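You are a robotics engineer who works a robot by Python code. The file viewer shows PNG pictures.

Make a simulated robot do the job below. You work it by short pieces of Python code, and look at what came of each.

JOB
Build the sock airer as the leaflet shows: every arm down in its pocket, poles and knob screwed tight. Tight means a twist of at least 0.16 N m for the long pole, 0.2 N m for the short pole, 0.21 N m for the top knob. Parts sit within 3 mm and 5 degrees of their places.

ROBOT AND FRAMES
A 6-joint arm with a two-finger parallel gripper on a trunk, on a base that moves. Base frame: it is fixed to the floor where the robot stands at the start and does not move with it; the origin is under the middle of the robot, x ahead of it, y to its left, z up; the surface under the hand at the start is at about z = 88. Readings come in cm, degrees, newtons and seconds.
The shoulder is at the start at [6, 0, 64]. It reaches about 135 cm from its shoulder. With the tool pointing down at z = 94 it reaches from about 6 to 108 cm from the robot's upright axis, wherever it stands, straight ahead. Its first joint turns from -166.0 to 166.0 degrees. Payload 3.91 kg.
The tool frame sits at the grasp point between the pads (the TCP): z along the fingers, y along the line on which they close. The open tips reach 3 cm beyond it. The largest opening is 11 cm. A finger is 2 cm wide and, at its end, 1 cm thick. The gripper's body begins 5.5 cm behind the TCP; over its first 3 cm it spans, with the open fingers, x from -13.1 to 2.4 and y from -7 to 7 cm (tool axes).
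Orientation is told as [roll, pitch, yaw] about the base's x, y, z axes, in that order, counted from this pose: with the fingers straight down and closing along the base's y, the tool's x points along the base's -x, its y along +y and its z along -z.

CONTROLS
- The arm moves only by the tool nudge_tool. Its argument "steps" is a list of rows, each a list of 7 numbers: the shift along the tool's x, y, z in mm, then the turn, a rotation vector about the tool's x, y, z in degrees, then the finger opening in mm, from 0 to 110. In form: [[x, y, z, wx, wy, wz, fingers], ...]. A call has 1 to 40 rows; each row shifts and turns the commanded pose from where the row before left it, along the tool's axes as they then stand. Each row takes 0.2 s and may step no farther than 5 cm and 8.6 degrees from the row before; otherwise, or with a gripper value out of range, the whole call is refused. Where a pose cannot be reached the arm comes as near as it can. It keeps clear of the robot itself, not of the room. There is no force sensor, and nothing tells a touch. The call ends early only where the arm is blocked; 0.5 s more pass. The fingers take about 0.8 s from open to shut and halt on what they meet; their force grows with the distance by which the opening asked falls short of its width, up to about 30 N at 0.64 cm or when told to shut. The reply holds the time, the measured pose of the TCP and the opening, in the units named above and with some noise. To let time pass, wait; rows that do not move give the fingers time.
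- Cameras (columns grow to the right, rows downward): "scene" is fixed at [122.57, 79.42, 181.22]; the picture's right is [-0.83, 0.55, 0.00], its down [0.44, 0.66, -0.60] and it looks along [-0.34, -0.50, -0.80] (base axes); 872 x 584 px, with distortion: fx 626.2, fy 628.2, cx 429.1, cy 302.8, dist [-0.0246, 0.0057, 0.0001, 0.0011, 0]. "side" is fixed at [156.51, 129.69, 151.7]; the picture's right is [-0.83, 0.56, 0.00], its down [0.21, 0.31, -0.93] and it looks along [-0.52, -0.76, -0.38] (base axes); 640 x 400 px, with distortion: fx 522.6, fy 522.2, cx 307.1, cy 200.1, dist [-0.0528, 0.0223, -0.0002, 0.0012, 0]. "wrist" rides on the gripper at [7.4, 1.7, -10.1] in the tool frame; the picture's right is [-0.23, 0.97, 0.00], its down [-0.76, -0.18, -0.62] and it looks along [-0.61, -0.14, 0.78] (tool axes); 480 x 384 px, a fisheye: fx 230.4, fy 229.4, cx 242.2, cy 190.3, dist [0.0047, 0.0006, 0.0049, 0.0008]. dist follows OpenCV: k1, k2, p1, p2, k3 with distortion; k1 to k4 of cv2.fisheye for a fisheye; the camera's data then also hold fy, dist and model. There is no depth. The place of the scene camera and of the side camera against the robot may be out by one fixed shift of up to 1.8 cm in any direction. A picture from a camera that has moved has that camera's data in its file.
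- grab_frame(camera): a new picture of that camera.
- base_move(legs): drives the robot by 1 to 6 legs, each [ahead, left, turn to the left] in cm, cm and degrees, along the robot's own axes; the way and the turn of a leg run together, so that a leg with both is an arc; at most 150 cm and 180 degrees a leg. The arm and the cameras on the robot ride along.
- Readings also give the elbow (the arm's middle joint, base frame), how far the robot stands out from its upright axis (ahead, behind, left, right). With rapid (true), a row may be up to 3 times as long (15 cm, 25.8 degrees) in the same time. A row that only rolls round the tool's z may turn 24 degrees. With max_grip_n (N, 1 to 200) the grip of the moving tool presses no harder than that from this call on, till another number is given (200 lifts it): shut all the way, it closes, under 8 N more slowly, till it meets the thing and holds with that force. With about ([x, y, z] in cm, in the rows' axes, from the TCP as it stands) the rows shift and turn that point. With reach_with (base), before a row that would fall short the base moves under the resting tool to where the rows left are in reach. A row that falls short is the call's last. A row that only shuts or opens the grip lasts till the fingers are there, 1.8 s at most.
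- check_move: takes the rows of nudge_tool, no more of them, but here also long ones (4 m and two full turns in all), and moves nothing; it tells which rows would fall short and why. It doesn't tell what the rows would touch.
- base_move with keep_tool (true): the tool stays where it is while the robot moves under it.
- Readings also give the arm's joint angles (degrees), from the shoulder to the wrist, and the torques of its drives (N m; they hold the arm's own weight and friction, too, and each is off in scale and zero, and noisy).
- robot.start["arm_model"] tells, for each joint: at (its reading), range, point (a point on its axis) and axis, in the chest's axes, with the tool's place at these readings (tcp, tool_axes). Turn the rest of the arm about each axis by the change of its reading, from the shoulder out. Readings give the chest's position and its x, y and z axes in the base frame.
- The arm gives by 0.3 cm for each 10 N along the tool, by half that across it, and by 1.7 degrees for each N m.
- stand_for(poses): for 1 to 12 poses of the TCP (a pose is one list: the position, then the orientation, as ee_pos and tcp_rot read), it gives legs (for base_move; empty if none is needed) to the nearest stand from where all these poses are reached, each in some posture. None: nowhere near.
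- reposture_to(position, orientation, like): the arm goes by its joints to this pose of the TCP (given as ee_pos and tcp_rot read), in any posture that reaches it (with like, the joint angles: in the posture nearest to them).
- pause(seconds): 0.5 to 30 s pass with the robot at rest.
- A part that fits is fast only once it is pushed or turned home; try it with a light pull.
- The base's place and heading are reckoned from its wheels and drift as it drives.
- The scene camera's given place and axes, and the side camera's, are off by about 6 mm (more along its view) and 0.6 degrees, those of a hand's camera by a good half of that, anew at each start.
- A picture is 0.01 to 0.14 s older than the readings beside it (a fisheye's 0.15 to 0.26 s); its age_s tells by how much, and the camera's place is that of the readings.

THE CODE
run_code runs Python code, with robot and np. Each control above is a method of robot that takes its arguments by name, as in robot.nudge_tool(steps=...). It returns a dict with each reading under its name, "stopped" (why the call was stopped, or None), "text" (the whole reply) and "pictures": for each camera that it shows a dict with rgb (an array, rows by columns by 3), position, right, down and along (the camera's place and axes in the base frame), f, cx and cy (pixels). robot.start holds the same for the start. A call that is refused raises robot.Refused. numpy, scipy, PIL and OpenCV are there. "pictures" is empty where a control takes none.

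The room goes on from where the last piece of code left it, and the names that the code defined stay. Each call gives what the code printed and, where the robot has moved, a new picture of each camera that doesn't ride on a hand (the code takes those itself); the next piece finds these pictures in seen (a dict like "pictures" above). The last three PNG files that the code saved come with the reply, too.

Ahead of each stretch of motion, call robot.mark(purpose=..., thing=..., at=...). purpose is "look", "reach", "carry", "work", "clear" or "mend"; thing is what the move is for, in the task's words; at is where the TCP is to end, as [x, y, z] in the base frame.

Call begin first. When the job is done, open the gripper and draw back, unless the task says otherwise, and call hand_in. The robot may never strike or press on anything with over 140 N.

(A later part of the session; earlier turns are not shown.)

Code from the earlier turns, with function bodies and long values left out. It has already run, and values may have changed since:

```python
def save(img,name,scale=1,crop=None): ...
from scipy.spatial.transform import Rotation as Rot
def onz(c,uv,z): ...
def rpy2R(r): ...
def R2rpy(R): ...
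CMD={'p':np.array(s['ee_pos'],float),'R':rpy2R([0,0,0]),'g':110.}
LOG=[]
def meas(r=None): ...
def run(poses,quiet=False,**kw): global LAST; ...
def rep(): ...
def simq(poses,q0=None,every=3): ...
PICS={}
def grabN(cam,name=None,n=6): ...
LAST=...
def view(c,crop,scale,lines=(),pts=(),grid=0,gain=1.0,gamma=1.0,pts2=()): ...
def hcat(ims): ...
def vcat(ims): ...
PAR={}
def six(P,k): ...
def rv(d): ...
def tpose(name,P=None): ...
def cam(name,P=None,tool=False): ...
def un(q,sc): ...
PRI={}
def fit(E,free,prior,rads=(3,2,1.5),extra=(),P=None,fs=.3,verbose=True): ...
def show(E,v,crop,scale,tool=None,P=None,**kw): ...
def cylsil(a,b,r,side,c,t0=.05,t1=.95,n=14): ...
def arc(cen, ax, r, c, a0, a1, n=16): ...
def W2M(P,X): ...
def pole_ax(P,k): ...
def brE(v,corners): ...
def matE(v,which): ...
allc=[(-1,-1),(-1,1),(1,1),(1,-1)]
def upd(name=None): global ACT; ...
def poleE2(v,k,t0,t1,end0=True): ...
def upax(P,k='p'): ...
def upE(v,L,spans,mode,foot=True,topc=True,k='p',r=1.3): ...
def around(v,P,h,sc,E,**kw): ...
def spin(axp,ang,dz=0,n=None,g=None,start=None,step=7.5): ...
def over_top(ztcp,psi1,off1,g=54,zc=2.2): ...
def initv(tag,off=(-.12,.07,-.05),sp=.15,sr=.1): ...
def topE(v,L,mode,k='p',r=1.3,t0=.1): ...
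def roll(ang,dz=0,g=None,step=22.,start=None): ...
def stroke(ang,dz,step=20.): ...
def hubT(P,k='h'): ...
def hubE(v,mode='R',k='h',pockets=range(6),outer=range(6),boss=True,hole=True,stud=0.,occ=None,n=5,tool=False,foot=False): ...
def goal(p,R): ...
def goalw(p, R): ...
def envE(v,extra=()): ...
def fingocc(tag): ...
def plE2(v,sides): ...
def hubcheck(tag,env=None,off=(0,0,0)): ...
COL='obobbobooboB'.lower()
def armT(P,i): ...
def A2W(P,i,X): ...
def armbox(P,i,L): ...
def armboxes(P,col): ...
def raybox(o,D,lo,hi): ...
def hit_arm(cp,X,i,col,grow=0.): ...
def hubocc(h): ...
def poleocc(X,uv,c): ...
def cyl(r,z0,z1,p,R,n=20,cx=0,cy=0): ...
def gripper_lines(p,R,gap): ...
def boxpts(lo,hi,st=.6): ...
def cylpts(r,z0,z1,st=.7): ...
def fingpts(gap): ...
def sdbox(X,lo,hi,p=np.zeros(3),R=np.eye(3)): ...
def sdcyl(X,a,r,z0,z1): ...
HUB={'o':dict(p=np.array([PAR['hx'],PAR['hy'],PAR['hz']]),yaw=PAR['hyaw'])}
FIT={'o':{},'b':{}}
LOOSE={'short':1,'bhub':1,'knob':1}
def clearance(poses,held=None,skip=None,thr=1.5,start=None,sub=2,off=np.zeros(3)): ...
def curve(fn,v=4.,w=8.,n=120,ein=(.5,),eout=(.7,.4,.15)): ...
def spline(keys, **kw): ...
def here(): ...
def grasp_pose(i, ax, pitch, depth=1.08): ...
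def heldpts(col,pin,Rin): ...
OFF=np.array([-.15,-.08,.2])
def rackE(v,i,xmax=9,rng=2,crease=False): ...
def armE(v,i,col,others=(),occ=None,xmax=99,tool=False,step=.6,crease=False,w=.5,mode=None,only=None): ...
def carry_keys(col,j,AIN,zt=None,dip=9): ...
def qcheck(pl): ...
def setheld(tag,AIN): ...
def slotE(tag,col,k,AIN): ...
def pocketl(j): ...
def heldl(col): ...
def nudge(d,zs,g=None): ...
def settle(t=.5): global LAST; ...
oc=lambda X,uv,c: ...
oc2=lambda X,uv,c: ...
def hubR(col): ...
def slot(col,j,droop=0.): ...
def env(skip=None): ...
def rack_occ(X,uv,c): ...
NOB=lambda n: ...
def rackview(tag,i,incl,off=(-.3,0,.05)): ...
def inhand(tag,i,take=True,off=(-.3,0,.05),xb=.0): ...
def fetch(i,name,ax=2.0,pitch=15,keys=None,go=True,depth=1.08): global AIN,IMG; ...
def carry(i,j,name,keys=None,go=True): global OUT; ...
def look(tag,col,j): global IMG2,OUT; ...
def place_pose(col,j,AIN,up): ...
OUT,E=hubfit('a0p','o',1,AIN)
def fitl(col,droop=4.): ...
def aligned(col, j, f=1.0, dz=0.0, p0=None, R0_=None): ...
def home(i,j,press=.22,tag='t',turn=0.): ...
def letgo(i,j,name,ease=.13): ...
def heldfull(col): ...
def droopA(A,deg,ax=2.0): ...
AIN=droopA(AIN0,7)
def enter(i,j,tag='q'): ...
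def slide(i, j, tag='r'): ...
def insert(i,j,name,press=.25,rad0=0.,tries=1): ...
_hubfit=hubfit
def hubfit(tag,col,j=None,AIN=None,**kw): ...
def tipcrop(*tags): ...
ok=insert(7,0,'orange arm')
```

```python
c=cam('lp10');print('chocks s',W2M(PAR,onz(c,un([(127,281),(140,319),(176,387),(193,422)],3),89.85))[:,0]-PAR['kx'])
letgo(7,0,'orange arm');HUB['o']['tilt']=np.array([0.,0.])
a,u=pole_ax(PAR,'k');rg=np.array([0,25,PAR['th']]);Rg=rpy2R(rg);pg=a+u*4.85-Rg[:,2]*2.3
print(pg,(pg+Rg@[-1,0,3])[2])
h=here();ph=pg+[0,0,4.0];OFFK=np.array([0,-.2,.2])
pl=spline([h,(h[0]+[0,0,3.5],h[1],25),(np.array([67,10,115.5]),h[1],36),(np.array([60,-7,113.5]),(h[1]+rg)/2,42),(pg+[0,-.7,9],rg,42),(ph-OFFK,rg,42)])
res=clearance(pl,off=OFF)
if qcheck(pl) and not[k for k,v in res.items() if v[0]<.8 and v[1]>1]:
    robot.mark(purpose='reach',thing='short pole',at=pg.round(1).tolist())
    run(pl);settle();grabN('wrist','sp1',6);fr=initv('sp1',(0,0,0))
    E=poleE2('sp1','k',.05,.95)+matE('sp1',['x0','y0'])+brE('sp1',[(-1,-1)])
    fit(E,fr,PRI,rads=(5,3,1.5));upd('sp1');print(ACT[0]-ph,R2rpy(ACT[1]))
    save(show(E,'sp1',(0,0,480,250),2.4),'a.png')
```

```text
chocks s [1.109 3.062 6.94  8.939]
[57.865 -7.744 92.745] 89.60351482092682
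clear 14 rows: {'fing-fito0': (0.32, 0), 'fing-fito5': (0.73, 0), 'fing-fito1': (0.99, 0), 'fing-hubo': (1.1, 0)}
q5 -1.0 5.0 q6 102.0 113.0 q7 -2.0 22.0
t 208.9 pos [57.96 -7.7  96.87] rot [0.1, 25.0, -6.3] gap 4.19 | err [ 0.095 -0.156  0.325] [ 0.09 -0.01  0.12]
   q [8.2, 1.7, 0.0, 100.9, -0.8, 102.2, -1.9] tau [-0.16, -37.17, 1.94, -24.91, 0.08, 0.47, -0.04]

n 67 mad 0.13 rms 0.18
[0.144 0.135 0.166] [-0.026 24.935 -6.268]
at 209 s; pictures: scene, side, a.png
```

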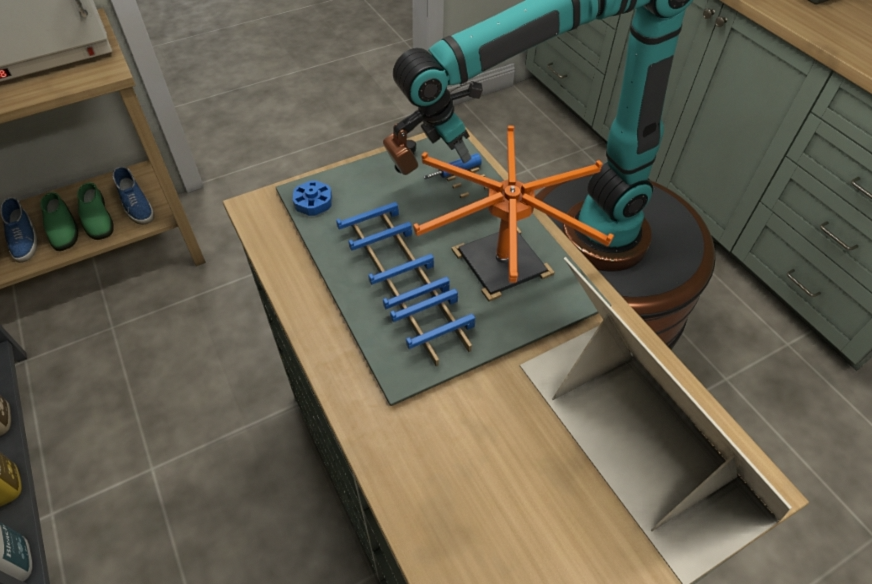

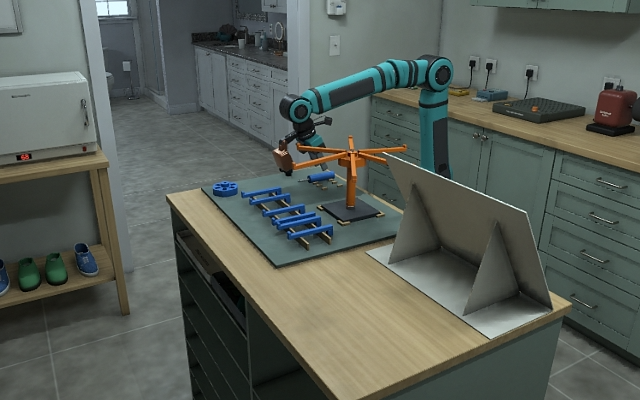

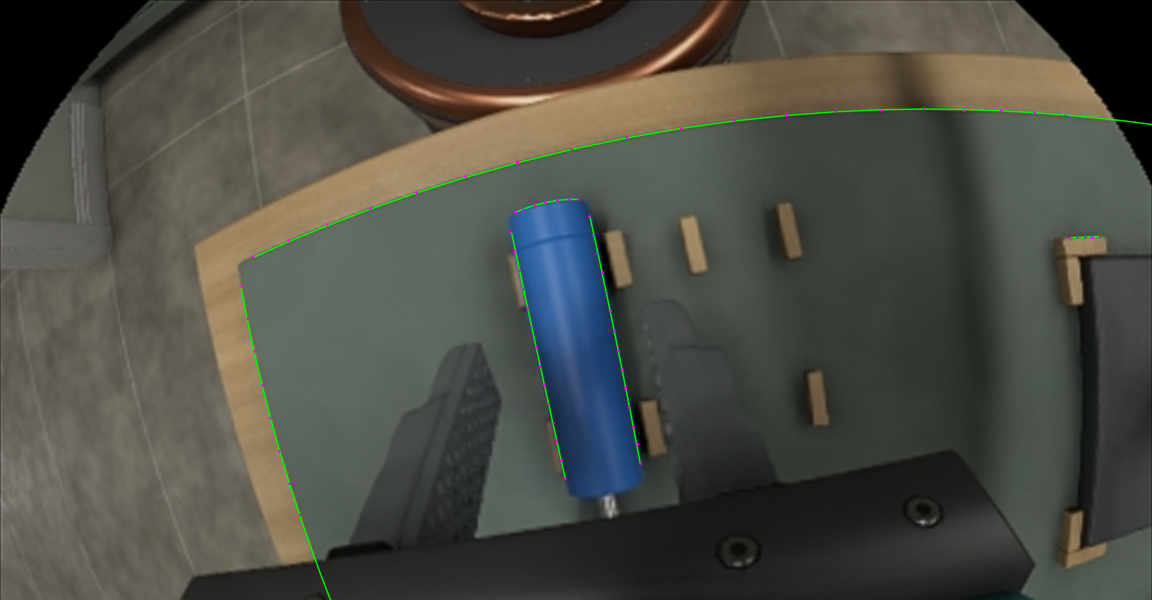

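```python
p,R=goalw(pg,Rg)
run(spline([here(),(p+[0,0,1.5],rg,40),(p,rg,38)],v=2.2,ein=(.6,),eout=(.5,.2))+[(p,R,0)])
grabN('wrist','sp2',5);fr=initv('sp2',six(PAR,'v_sp1_')[:3])
E=matE('sp2',['x0','y0'])+brE('sp2',[(-1,-1)])+poleE2('sp2','k',.05,.3)
fit(E,fr,PRI,rads=(3,1.5));upd('sp2');a,u=pole_ax(PAR,'k')
INH=(ACT[1].T@(a-ACT[0])*[1,0,1],ACT[1].T@u*[1,0,1]);print(ACT[1].T@(a-ACT[0]),INH)
LOOSE['short']=0
STUD=np.array([65.48,19.14,108.85])
rp=np.array([0,-65,-25.]);Rp=rpy2R(rp);pp=STUD+[0,0,.55]-Rp@INH[0];OFFP=np.array([-.15,-.05,.25])
def polepts(L):
    e=np.array([0,1.,0]);M=np.c_[np.cross(e,INH[1]),e,INH[1]]
    return np.r_[cylpts(1.3,0,L),cylpts(.4,L,L+4.2)]@M.T+INH[0]
h=here()
pl=spline([h,(h[0]+[0,0,6],h[1],0),(np.array([59,-7.5,110]),np.array([0,0,-10]),0),(np.array([61,-2,119]),np.array([0,-40,-18]),0),(pp+[-.5,-3,3.5],rp+[0,4,0],0),(pp+[0,0,1.5]-OFFP,rp,0),(pp-OFFP,rp,0)])
res=clearance(pl,polepts(9.35),off=OFF,thr=2);ok=qcheck(pl);simq(pl,every=4)
```

```text
t 211.0 pos [57.77 -7.67 92.69] rot [0.2, 25.2, -6.3] gap 2.56 | err [0.048 0.009 0.311] [0.2  0.18 0.08]
   q [8.2, 2.4, 0.0, 104.6, -0.7, 97.9, -1.9] tau [-0.14, -36.49, 2.21, -25.1, 0.07, 0.36, -0.14]

n 58 mad 0.13 rms 0.21
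[4.436 0.049 4.208] (array([4.436, 0.   , 4.208]), array([-0.905, -0.   , -0.425]))
clear 18 rows: {'held-hubo': (0.94, 17), 'held-mat': (0.98, 0), 'fing-mat': (1.09, 0), 'held-fito4': (1.48, 17), 'held-fito3': (1.49, 17), 'held-fito5': (1.49, 17), 'held-fito2': (1.52, 17), 'held-fito0': (1.52, 17), 'held-fito1': (1.53, 17)}
q5 -64.0 0.0 q6 58.0 101.0 q7 -2.0 80.0
0 [57.7 -7.7 94.3] [ 0. 25. -7.] [  8.   2.   0. 103.  -1.  99.  -2.] 0.0
4 [ 58.9  -7.2 108.4] [ -0.   2. -10.] [ 8. -5.  0. 94.  0. 93.  2.] 0.0
8 [ 60.4  -3.3 116.2] [  0. -28. -16.] [  1. -13.   0.  96.  -7.  70.  16.] 0.0
12 [ 62.4   9.5 118.8] [  0. -53. -22.] [-21. -14.   0. 100. -40.  58.  54.] 0.0
16 [ 63.9  20.  115.5] [  0. -65. -25.] [-34. -10.   0. 103. -63.  61.  80.] 0.0
17 [ 63.9  20.  114.9] [  0. -65. -25.] [-34. -10.   0. 104. -64.  60.  80.] 0.0
at 211 s; pictures: scene, side
```

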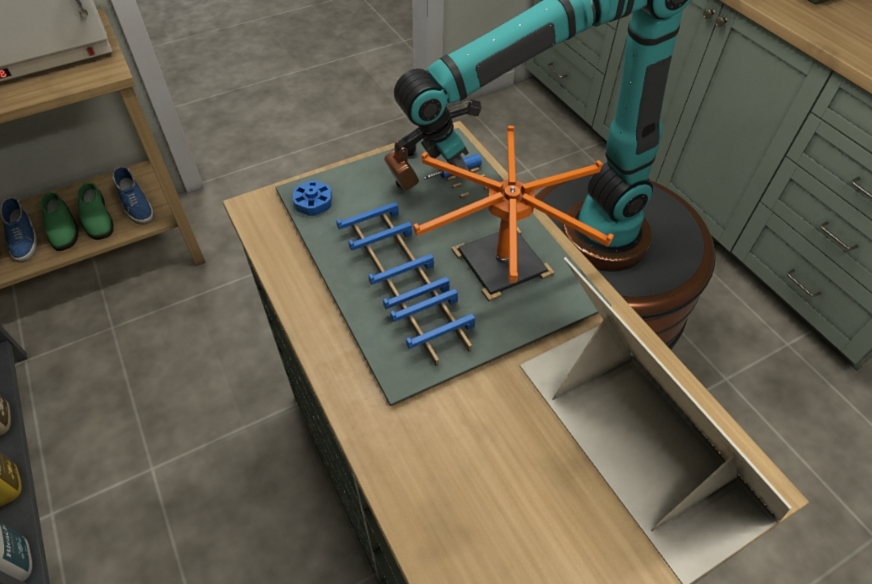

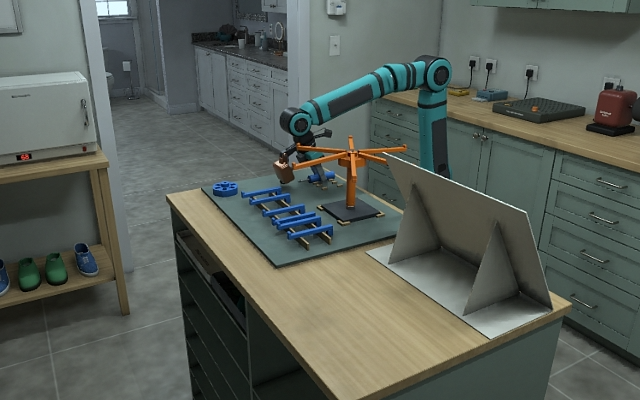

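```python
robot.mark(purpose='carry',thing='short pole',at=(pp-[0,0,.9]).round(1).tolist())
run(pl);settle()
grabN('wrist','sp3',8);grabN('scene','S_sp3',8);grabN('side','D_sp3',8);fr=initv('sp3',(0,0,0))
save(hcat([view(cam('sp3'),(130,0,330,170),4,gamma=.7),around('S_sp3',STUD,42,8,[])]),'a.png')
```

```text
t 215.3 pos [ 63.98  20.   114.97] rot [0.1, -65.0, -24.8] gap 2.55 | err [ 0.108 -0.01   0.021] [ 0.04 -0.02  0.29]
   q [-34.1, -9.8, 0.0, 104.0, -63.5, 60.1, 80.0] tau [-1.29, -23.42, 1.31, -27.06, -1.42, -0.4, -0.04]
at 216 s; pictures: scene, side, a.png
```

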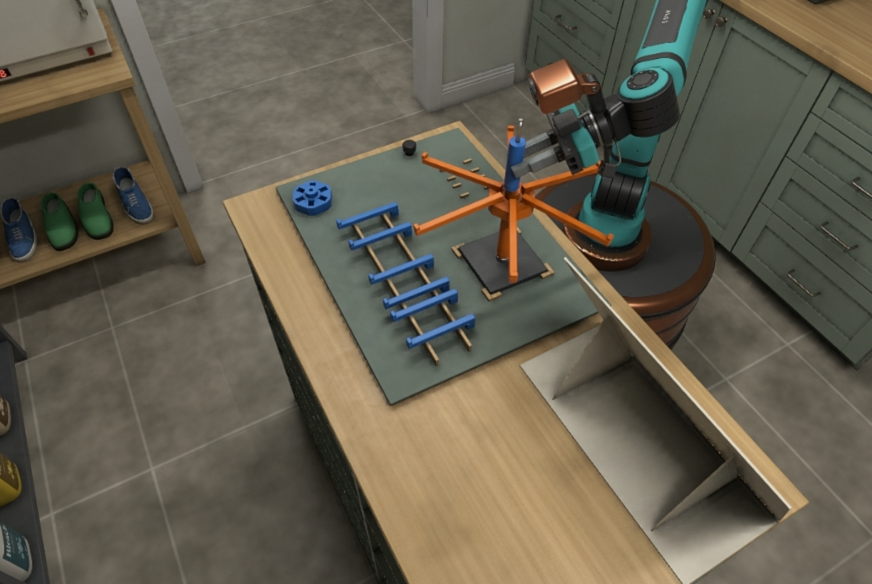

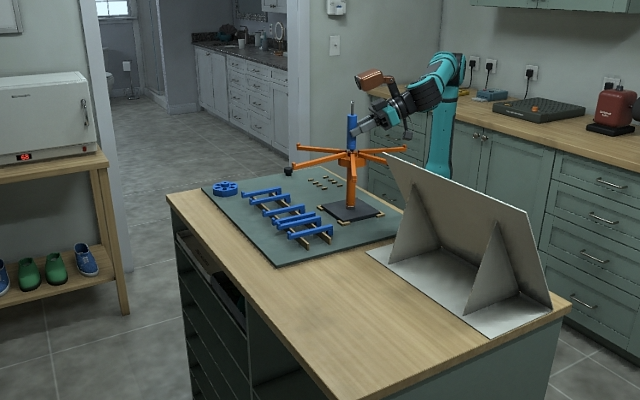

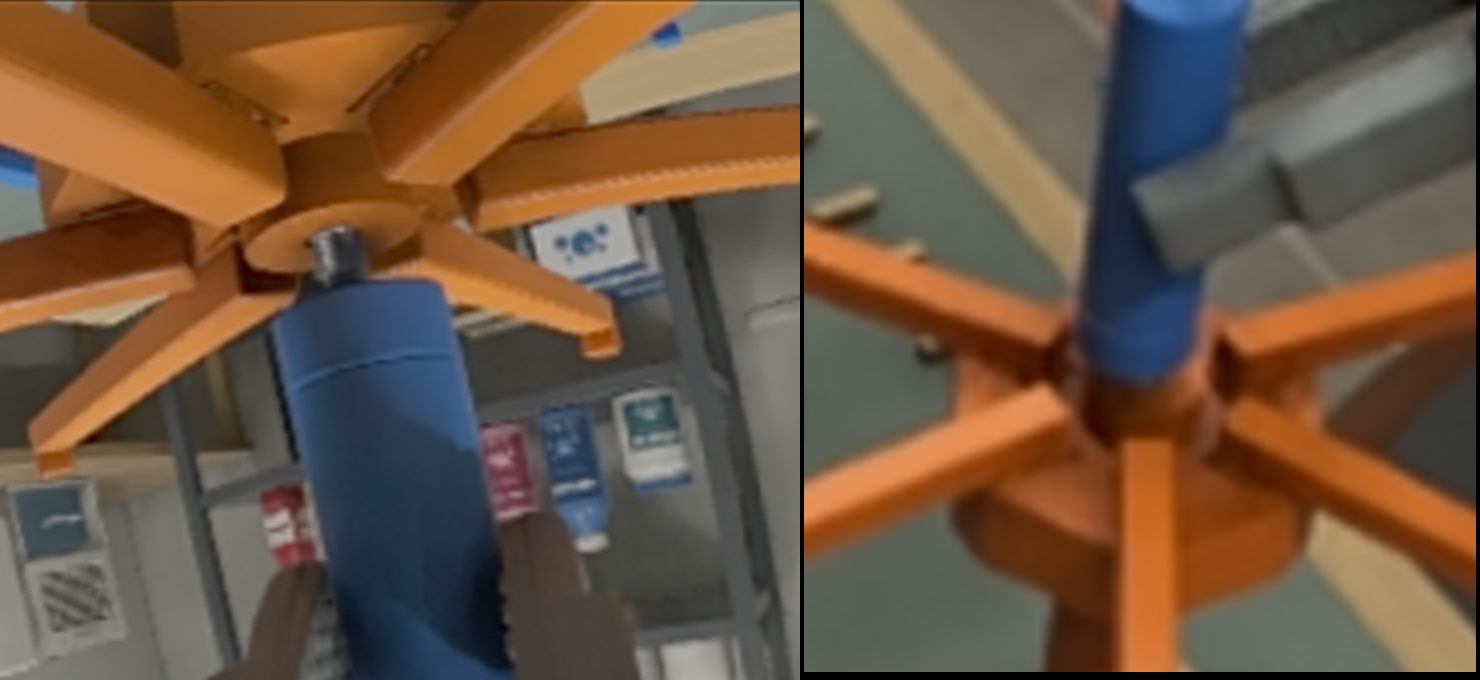

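```python
PAR.update(pa=0.,pb=0.,rs=.33,sz=107.97)
SA=lambda P,z:upax(P)[0]+upax(P)[1]*(z-P['pz'])
def studE(v):
    E=[]
    for sd in(1,-1):E.append(dict(v=v,sil=1,name='stud',mode='or',nomask=True,w=1.,f=lambda P,c,sd=sd:cylsil(SA(P,P['sz']),SA(P,P['sz']+.5),P['rs'],sd,c,.3,.9,4)))
    E.append(dict(v=v,sil=1,name='bossn',mode='R',thr=3,nomask=True,f=lambda P,c:arc(SA(P,P['sz']),(0,0,1),1.3,c,-35,35,10)))
    for a0,a1 in((100,135),(225,260)):E.append(dict(v=v,sil=1,name='bossf',mode='R',thr=3,nomask=True,w=.3,f=lambda P,c,a0=a0,a1=a1:arc(SA(P,P['sz']),(0,0,1),1.3,c,a0,a1,5)))
    E.append(dict(v=v,sil=1,name='bossb',mode='R',thr=3,nomask=True,f=lambda P,c:arc(SA(P,P['sz']-1.2),(0,0,1),1.3,c,-20,20,6)))
    return E
def shortfit(tag,off=(0,0,0),fixed=True,free_=()):
    fr=initv(tag,off,sp=.15,sr=.08);Es=studE(tag)
    fit(Es,fr,PRI,rads=(5,3),verbose=False)
    p,R=tpose(tag);f=p+R@INH[0];u=R@INH[1];PAR.update(qx=f[0],qy=f[1],qz=f[2],qa=np.degrees(u[0]),qb=np.degrees(u[1]))
    PRI.update(qa=(PAR['qa'],.7),qb=(PAR['qb'],.7),px=(65.5,.04),py=(19.13,.04),sz=(107.97,.04))
    Eq=upE(tag,'kL',[(1,(.03,.38)),(-1,(.03,.38))],'bl',topc=False,k='q');fp=[]
    if fixed:
        spq=[(s_,t) for s_ in(1,-1) for t in((.03,.25),(.72,.97))];spl=[(s_,(.05,.6)) for s_ in(1,-1)]
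        for k in'SD':Eq+=upE(k+'_'+tag,'kL',spq,'bl',k='q')+upE(k+'_'+tag,'lL',[(-1,(.05,.6))] if False else spl,'or',topc=False,foot=False)
        fp=['px','py']
    use=fit(Es+Eq,['qx','qy','qz','qa','qb']+fp+fr+list(free_),PRI,rads=(3,2,1.5));upd(tag)
    d=upax(PAR,'q')[0]-SA(PAR,PAR['sz']);p,R=ACT
    print('foot - boss top',d,'in tool',R.T@(upax(PAR,'q')[0]-p),R.T@upax(PAR,'q')[1],'view',six(PAR,f'v_{tag}_')[:3])
    print([(o['v'],o['name'],round(float(np.median(o['res'])),1)) for o in use if abs(np.median(o['res']))>.35])
    return d,Es+Eq
d,E=shortfit('sp3',free_=['rs'])
save(hcat([around('sp3',STUD,36,9,E,gamma=.7),show(E,'S_sp3',(490,125,535,265),4.7),show(E,'D_sp3',(338,108,366,210),6.4)]),'a.png')
```

```text
qx=65.767(0.04) qy=19.106(0.04) qz=109.110(0.03) qa=-0.310(0.41) qb=-0.042(0.39) px=65.500(0.03) py=19.150(0.03) rs=0.374(0.01)
n 236 mad 0.28 rms 0.39
foot - boss top [ 0.267 -0.044  1.14 ] in tool [4.411 0.032 4.149] [-0.904 -0.001 -0.427] view [ 0.048 -0.137 -0.119]
[('sp3', 'bossf', -0.6), ('S_sp3', 'foot', -0.5), ('S_sp3', 'side', 0.9), ('D_sp3', 'side', 0.4), ('D_sp3', 'side', -0.5), ('D_sp3', 'side', -0.6), ('D_sp3', 'foot', -0.6), ('D_sp3', 'top', -0.7), ('D_sp3', 'side', -0.4)]
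at 216 s; pictures: a.png
```

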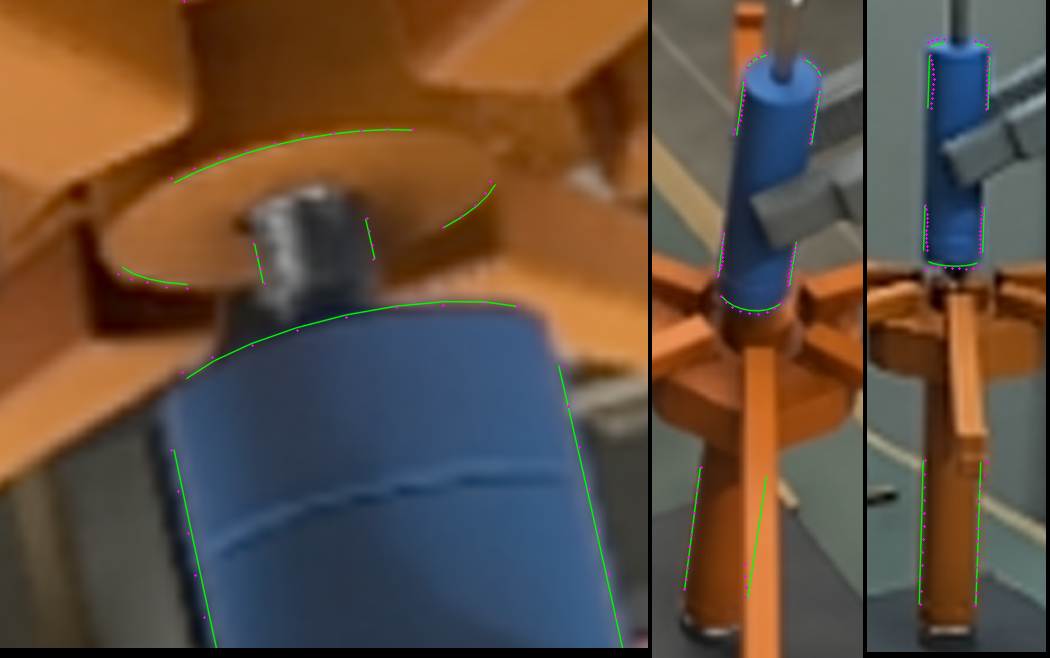

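```python
p,R=ACT;INH=(R.T@(upax(PAR,'q')[0]-p),R.T@upax(PAR,'q')[1])
def shift(lat,zs,fs):
    p0=CMD['p'].copy();return run([(p0+np.array([lat[0]*f,lat[1]*f,z]),CMD['R'],CMD['g']) for f,z in zip(fs,zs)])
def shortlook(tag):
    settle();grabN('wrist',tag,6);grabN('scene','S_'+tag,8);grabN('side','D_'+tag,8);return shortfit(tag)
shift(-d,[-.04,-.1,-.15],[.3,.7,1]);d,E=shortlook('sp4')
```

```text
t 216.6 pos [ 63.68  20.03 115.06] rot [0.2, -65.0, -24.8] gap 2.55 | err [ 0.075 -0.024  0.261] [ 0.08 -0.04  0.38]
   q [-34.4, -10.1, 0.0, 104.2, -63.5, 60.4, 80.1] tau [-0.8, -21.88, 1.39, -26.93, -1.41, -0.56, -0.13]
qx=65.383(0.04) qy=19.203(0.04) qz=109.146(0.03) qa=-0.178(0.40) qb=-0.149(0.39) px=65.501(0.03) py=19.150(0.03)
n 236 mad 0.22 rms 0.37
foot - boss top [-0.118  0.054  1.176] in tool [4.409 0.04  4.092] [-0.905 -0.003 -0.425] view [ 0.003 -0.076 -0.177]
[('sp4', 'bossf', -0.5), ('S_sp4', 'foot', -0.4), ('S_sp4', 'side', 1.0), ('D_sp4', 'side', -0.4), ('D_sp4', 'side', -0.5), ('D_sp4', 'foot', -0.5), ('D_sp4', 'top', -0.7)]
at 217 s; pictures: scene, side
```

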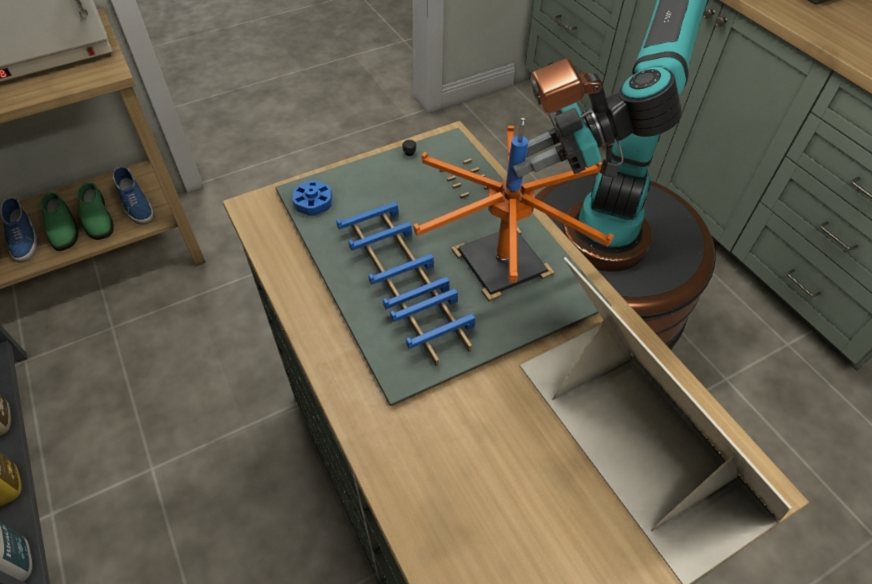

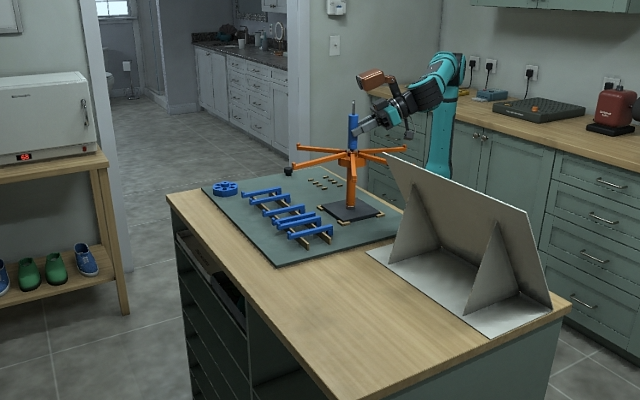

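```python
shift(-d*.5,[-.05,-.12,-.2,-.32,-.48,-.62],[.4,.8,1,1,1,1]);d,E=shortlook('sp5')
save(around('sp5',STUD,30,8,E,gamma=.7),'a.png')
```

```text
t 218.5 pos [ 63.72  20.   114.32] rot [0.1, -64.9, -24.8] gap 2.55 | err [ 0.056 -0.027  0.141] [0.08 0.07 0.29]
   q [-34.4, -10.0, 0.0, 104.8, -63.8, 60.1, 80.7] tau [-0.07, -23.19, 1.52, -26.64, -1.33, -0.56, -0.01]
qx=65.441(0.05) qy=19.176(0.05) qz=108.458(0.03) qa=-0.277(0.40) qb=-0.112(0.39) px=65.490(0.03) py=19.148(0.03)
n 222 mad 0.24 rms 0.42
foot - boss top [-0.049  0.028  0.488] in tool [4.418 0.035 4.094] [-0.904 -0.003 -0.427] view [ 0.045 -0.091 -0.126]
[('sp5', 'bossn', 1.1), ('sp5', 'bossb', -0.4), ('S_sp5', 'side', 1.0), ('D_sp5', 'side', -0.4), ('D_sp5', 'side', -0.6), ('D_sp5', 'foot', -0.7), ('D_sp5', 'top', -0.8), ('D_sp5', 'side', -0.4)]
at 219 s; pictures: scene, side, a.png
```

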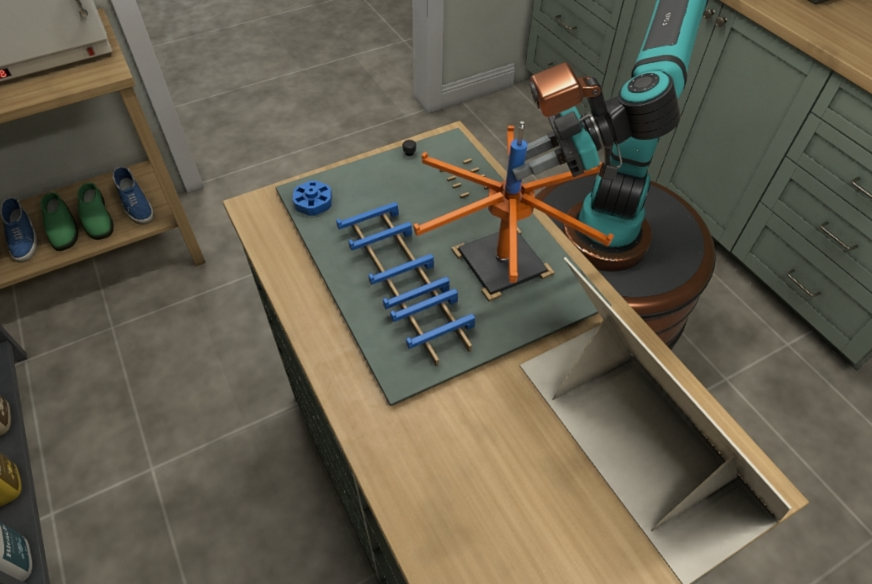

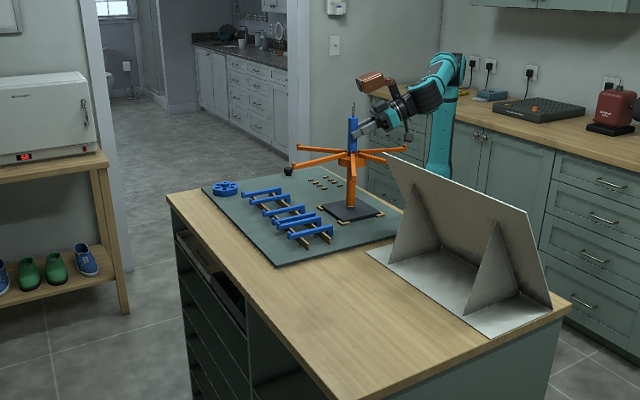

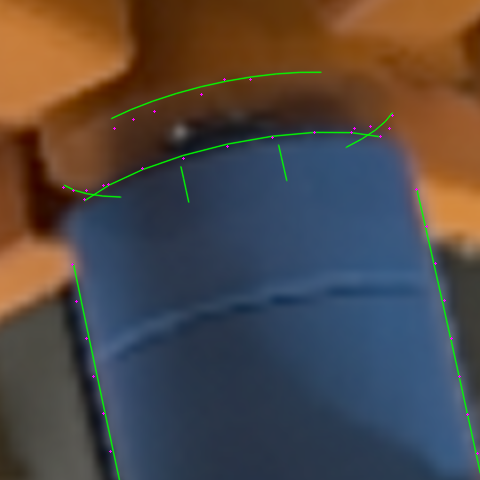

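```python
axc=CMD['p']+CMD['R']@(INH[0]*[1,.5,1])
st=(CMD['p']+[0,0,-.17],CMD['R'])
pl=[(CMD['p']+[0,0,-.08],CMD['R'],0),(st[0],st[1],0)]+spin(axc,-45,dz=-.03,start=st,step=5)
clearance(pl,off=OFF,thr=3);qcheck(pl)
robot.mark(purpose='work',thing='short pole',at=(pl[-1][0]+OFF).round(1).tolist())
run(pl);settle();grabN('wrist','sp6',6);grabN('scene','S_sp6',8);grabN('side','D_sp6',8)
def shortz(tag,take=False):
    if take:grabN('scene','S_'+tag,8);grabN('side','D_'+tag,8)
    out=[]
    for k in'SD':
        Q=dict(PAR);Q.update(qx=PAR['px'],qy=PAR['py'],qa=0.,qb=0.)
        E=upE(k+'_'+tag,'kL',[],'bl',k='q',topc=False);fit(E,['qz'],{},P=Q,rads=(2,1.5),verbose=False);out.append(round(Q['qz'],3))
    PAR['qz']=np.mean(out);print(tag,'foot z',out)
shortz('sp5');shortz('sp6')
save(hcat([view(cam('sp6'),(180,40,260,110),6,gamma=.7),around('S_sp6',STUD+[0,0,2],42,5,[])]),'a.png')
```

```text
clear 11 rows: {'cam-fito2': (2.59, 9)}
q5 -66.0 -63.0 q6 60.0 102.0 q7 81.0 102.0
t 221.7 pos [ 64.98  21.15 114.36] rot [0.2, -65.0, -69.7] gap 2.55 | err [0.254 0.134 0.381] [ 0.03 -0.08  0.48]
   q [-36.4, 5.0, 0.0, 89.1, -63.2, 102.6, 101.0] tau [-0.06, -36.11, 1.27, -19.38, 0.44, 0.52, -0.11]
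sp5 foot z [108.383, 108.27]
sp6 foot z [108.283, 108.329]
at 222 s; pictures: scene, side, a.png
```

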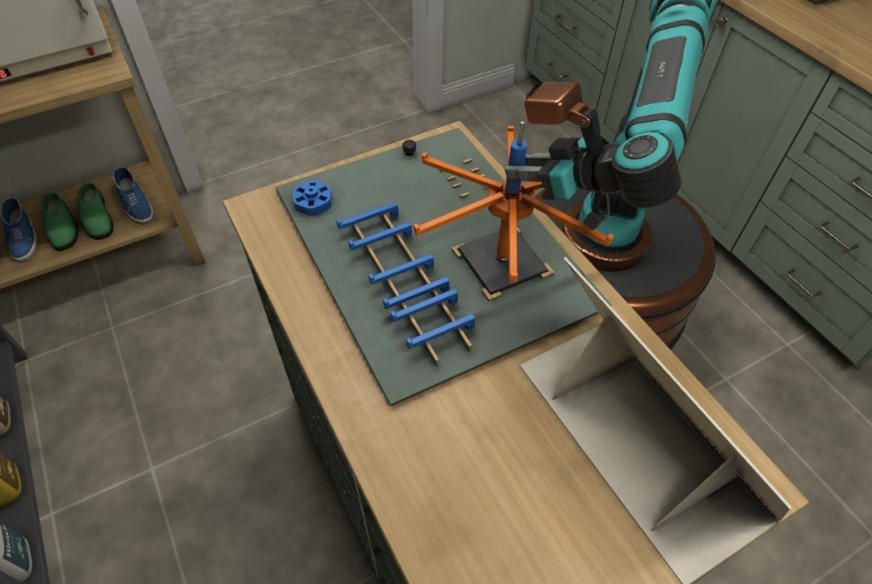

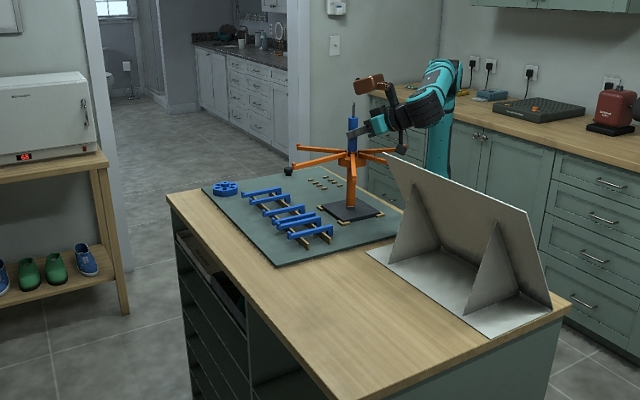

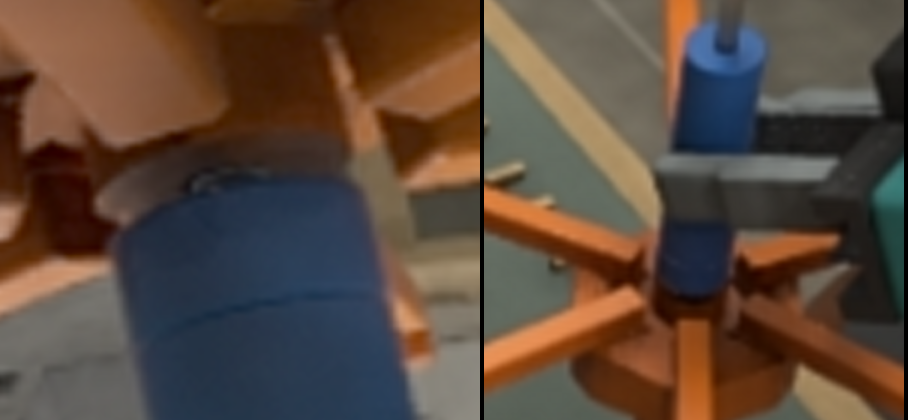

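```python
robot.mark(purpose='clear',thing='short pole',at=meas()[0].round(1).tolist())
p0=CMD['p']+[.08,.04,.22];run([(p0,CMD['R'],0),(p0,CMD['R'],50)],quiet=True)
grabN('scene','S_x',4)
Q=dict(PAR);Q.update(qx=PAR['px'],qy=PAR['py'],qz=108.42,qa=0.,qb=0.)
fit(upE('S_x','kL',[(s_,t) for s_ in(1,-1) for t in((.03,.25),(.72,.97))],'bl',k='q'),['qa','qz'],{},P=Q)
AX=np.array([65.5,19.14]);ztop=108.45+PAR['kL'];HUB['o']['stem']=ztop
if abs(Q['qa'])<1.5:
    pl=over_top(ztop+.1,-5,np.array([-.1,0,.2]));res=clearance(pl,off=OFF,thr=1.5);qcheck(pl)
    robot.mark(purpose='reach',thing='short pole',at=[65.5,19.1,round(ztop+.1,1)])
    q_=simq(pl[-1:]);pl2=roll(-168-q_[6],g=42,step=23.5,start=pl[-1][:2])
    run(pl+pl2);settle()
    grabN('wrist','sp7',6)
    save(view(cam('sp7'),(80,0,400,230),3),'a.png')
```

```text
qa=-0.727(0.32) qz=108.316(0.08)
n 52 mad 0.23 rms 0.42
clear 14 rows: {'fing-stem': (1.02, 0), 'body-stem': (1.39, 12)}
q5 -61.0 0.0 q6 83.0 102.0 q7 23.0 99.0
0 [ 65.6  19.1 117.7] [ 0.  0. -5.] [-18.   5.   0.  73.   0. 102.  23.] 0.0
t 228.5 pos [ 65.75  19.14 117.91] rot [0.1, -0.2, -177.5] gap 4.13 | err [0.15  0.    0.217] [-0.11  0.19 -3.19]
   q [-17.8, 5.0, 0.0, 72.9, 0.0, 102.1, -164.7] tau [-1.15, -41.88, 1.4, -24.73, -0.03, 0.01, -0.02]
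at 229 s; pictures: scene, side, a.png
```

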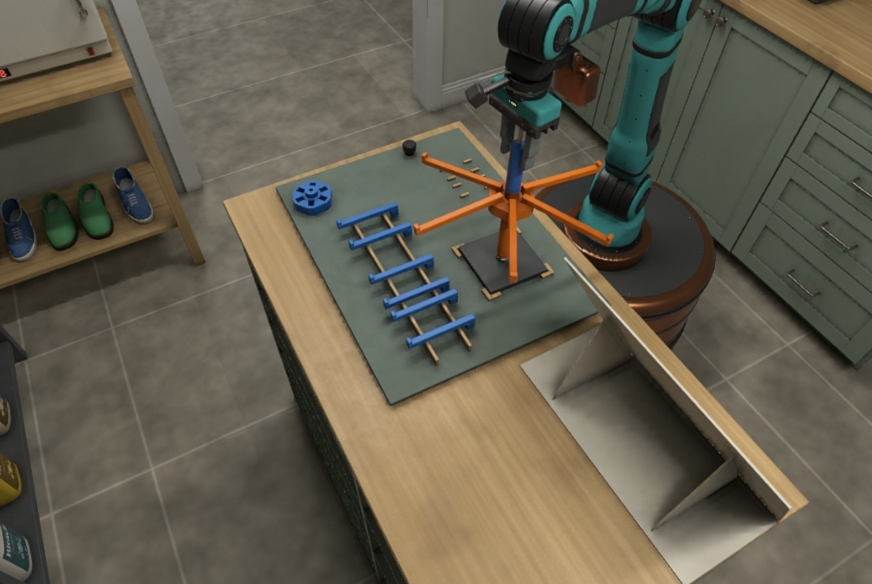

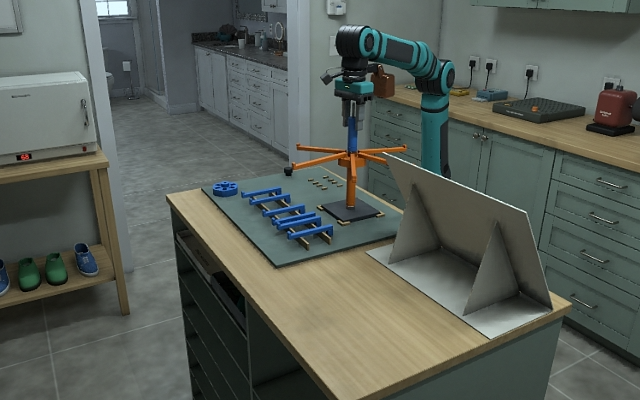

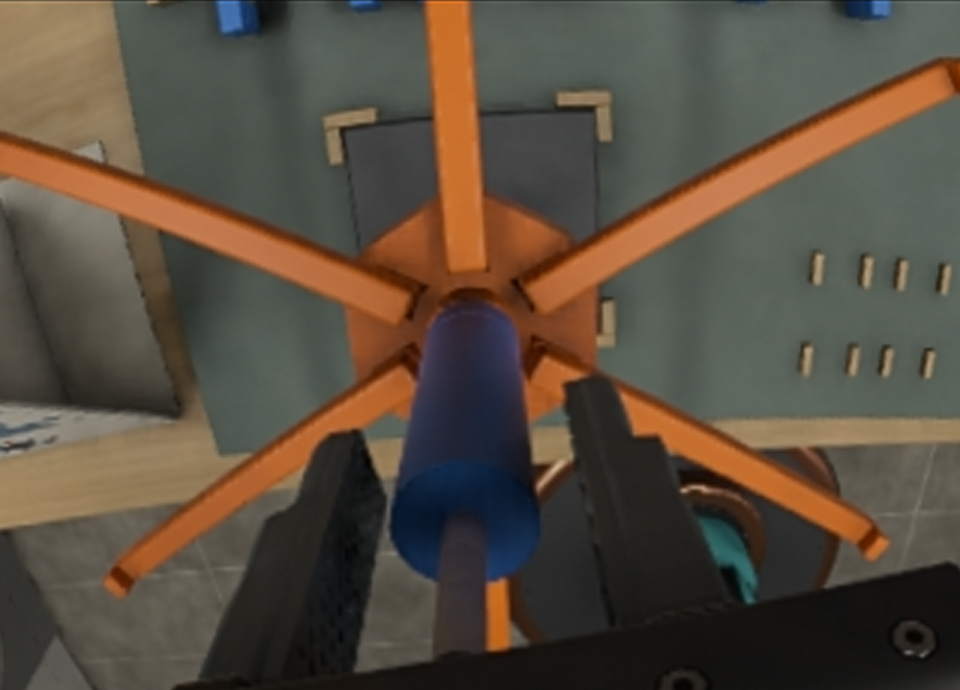

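```python
rep();print(LOG[-1][1].get('text','')[:300] if 'text' in LOG[-1][1] else '')
fr=initv('sp7',(0,0,0));PAR.update(qx=65.5,qy=19.14,qz=108.45,qa=0.,qb=0.)
def stemE(v):
    E=topE(v,'kL','bl',k='q');Eb=brE(v,allc)
    for o in Eb:o['vis']=lambda X,uv,c:~rack_occ(X,uv,c)
    return E+Eb
E=stemE('sp7')
fit(E,fr,PRI,rads=(5,3),verbose=False)
PRI.update(qa=(0,.3),qb=(0,.3),qz=(108.45,.05))
use=fit(E,fr+['qa','qb','qz'],PRI,rads=(3,2,1.5));upd('sp7');a,u=upax(PAR,'q');tw_=a+u*PAR['kL']-ACT[0];print('top - tcp',tw_,R2rpy(ACT[1]),six(PAR,'v_sp7_'))
save(around('sp7',a+u*7,60,5,E,gamma=.7),'a.png')
```

```text
t 229.0 pos [ 65.72  19.13 117.92] rot [0.0, -0.2, -177.6] gap 4.13 | err [ 0.12  -0.01   0.227] [-0.01  0.2  -3.29]
   q [-17.8, 5.0, 0.0, 72.9, -0.1, 102.2, -164.5] tau [-0.26, -40.92, 1.12, -24.48, -0.06, 0.15, -0.18]
t: 228.5
ee_pos: [65.75, 19.14, 117.91]
tcp_rot: [0.1, -0.2, -177.5]
finger_gap: 4.13
joint angles: [-17.8, 5.0, 0.0, 72.9, 0.0, 102.1, -164.7]
joint torques: [-1.15, -41.88, 1.4, -24.73, -0.03, 0.01, -0.02]
elbow: [15.27, 3.01, 122.61]
out of reach, approached as far as the arm can: row 24 (row 24:
qa=0.176(0.25) qb=-0.148(0.21) qz=108.470(0.05)
n 62 mad 0.28 rms 0.33
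top - tcp [-0.011  0.041  0.062] [   0.136   -0.164 -177.732] [-0.18  -0.055 -0.169 -0.029 -0.035  0.007]
at 229 s; pictures: a.png
```

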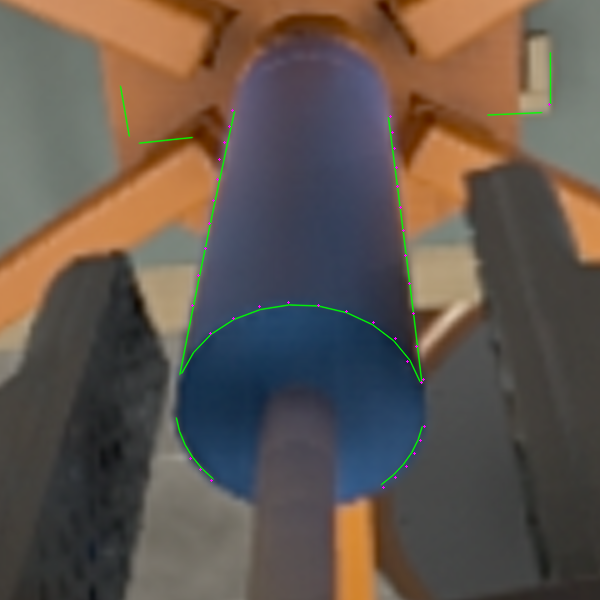

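```python
print(LOG[-1][1]['text'][250:])
for ang in(320,326,330,335):
    print(ang,robot.check_move(steps=[[0,0,0,0,0,ang/4,0]]*4)['text'][:330])
print(robot.check_move(steps=[[0,0,0,0,0,0,0]])['text'][:300])
```

```text
approached as far as the arm can: row 24 (row 24: the arm would meet the robot's body; short by 0.0 cm and 4.0 degrees)
joints allow a turn about the tool's z of: [320.0, 0.0]
robot x, y, heading: [-0.24, 0.11, 0.0]
stands out: [75.9, 30.5, 30.5, 30.5]
chest position: [6.13, 0.02, 63.94]
chest axes: [[1.0, 0.0, -0.0033], [0.0, 1.0, -0.0008], [0.0033, 0.0008, 1.0]]
320 every row is in reach
326 every row is in reach
330 every row is in reach
335 would fall short: row 4 (row 4: the arm would meet the robot's body; short by 0.0 cm and 6.0 degrees; no clear posture reaches the last pose from here; it does with the base 7.1 cm ahead and 7.1 to the left; it does with the tool turned by [14.0, -5.0, 0.0] degrees about the base axes; with reach_with the robot looks for a place
every row is in reach
at 229 s; pictures: scene, side
```

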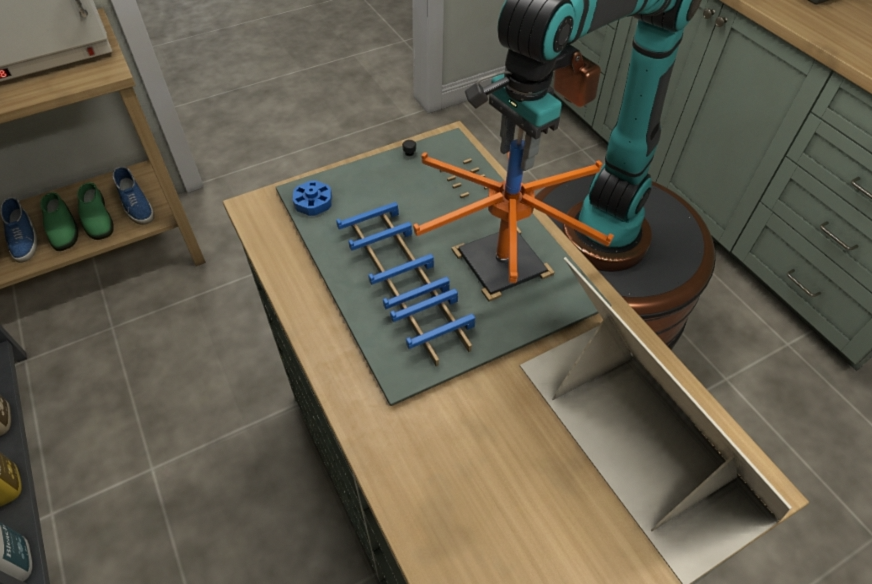

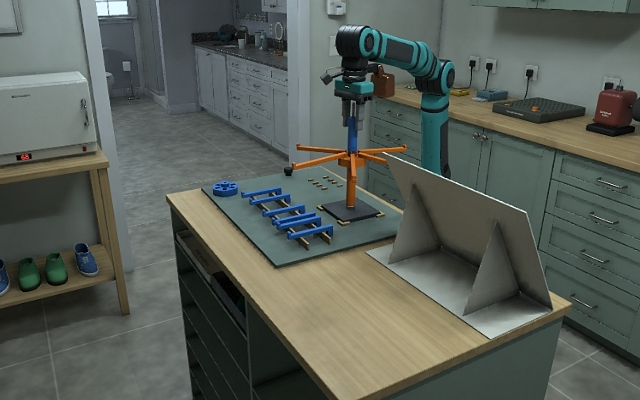

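```python
CMD['R']=CMD['R']@rv([0,0,3.7])
_run=run
def run(poses,quiet=False,**kw):
    r=_run(poses,quiet=quiet,**kw)
    if 'out of reach' in r['text']:
        print('SHORT:',[l for l in r['text'].split('\n') if 'out of reach' in l]);r['stopped']='short'
    return r
def restroke(gopen,gpre,F,ang=320,dz=.111,lift=0.,lim=160):
    q7=LAST['joint angles'][6]
    pl=[(CMD['p'],CMD['R'],gopen)]
    rb=roll(-lim-q7,-lift,g=gopen,step=23.5)
    rb[-2:]=[(p,R,gpre) for p,R,g in rb[-2:]]
    pl+=rb+[(rb[-1][0],rb[-1][1],0)]
    r=run(pl,max_grip_n=F,quiet=True)
    if r['stopped']:return r
    return stroke(ang,dz,step=23)
def hubyaw(tag,col='o'):
    # yaw of the fitted arms from the scene camera
    if 'S_'+tag not in PICS:grabN('scene','S_'+tag,5)
    out=[]
    for j in((0,1,2) if col=='o' else FIT[col]):
        p,R=slot(col,j,4.);e=Rot.from_matrix(R).as_euler('ZYX',degrees=True);PAR.update(Hx=p[0],Hy=p[1],Hz=p[2],Ht=e[0],Hp=e[1],Hr=0.)
        E=armE('S_'+tag,'H',col,occ=lambda X,uv,c:np.linalg.norm(X[:,:2]-AX,axis=1)<7,only=lambda n:'bx' in n or 'by1' in n,step=1.)
        fit(E,['Ht'],{},rads=(6,3,1.5),verbose=False);out.append((PAR['Ht']-60*j+180)%360-180)
    print('arm yaws',np.round(out,1));return np.mean(out)
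hubyaw('sp6')
robot.mark(purpose='work',thing='short pole',at=[65.5,19.1,117.4])
run([(CMD['p']+[0,.03,0],CMD['R'],33),(CMD['p']+[0,.03,0],CMD['R'],0)],quiet=True)
r=stroke(324,.22,23);shortz('k1',True)
for i in(2,3):
    if r['stopped'] or r['joint torques'][6]>.03:break
    r=restroke(38,33,200,lift=.08 if i==2 else 0);shortz(f'k{i}',True)
hubyaw(f'k{i}')
save(vcat([hcat([around(f'S_k{j}',STUD,14,12,[]) for j in range(1,i+1)]),hcat([around(f'D_k{j}',STUD,10,16.8,[]) for j in range(1,i+1)])]),'a.png')
```

```text
arm yaws [-7.  -6.7 -7.9]
t 233.4 pos [ 65.63  19.23 117.84] rot [-0.1, 0.0, -141.8] gap 2.58 | err [0.03  0.06  0.367] [0.08 0.06 0.21]
   q [-17.9, 4.9, 0.0, 73.0, 0.1, 101.9, 159.7] tau [-0.22, -36.53, 1.77, -23.27, 0.07, 0.02, -0.13]
k1 foot z [108.239, 108.238]
t 241.5 pos [ 65.57  19.13 117.75] rot [-0.1, 0.2, -142.1] gap 2.6 | err [-0.03  -0.04   0.308] [ 0.2  -0.1   0.21]
   q [-17.8, 4.8, 0.0, 73.3, 0.1, 101.6, 159.9] tau [2.0, -40.15, 0.87, -24.05, -0.52, 0.2, -0.13]
k2 foot z [108.148, 108.203]
t 249.4 pos [ 65.6   19.24 117.54] rot [0.2, 0.1, -142.4] gap 2.6 | err [0.    0.07  0.209] [-0.1  -0.2   0.01]
   q [-18.0, 4.7, 0.0, 73.5, -0.1, 101.4, 160.3] tau [-1.95, -42.1, 1.68, -24.04, 0.02, 1.07, -0.16]
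k3 foot z [108.064, 108.18]
arm yaws [-7.  -6.7 -7.9]
at 249 s; pictures: scene, side, a.png
```

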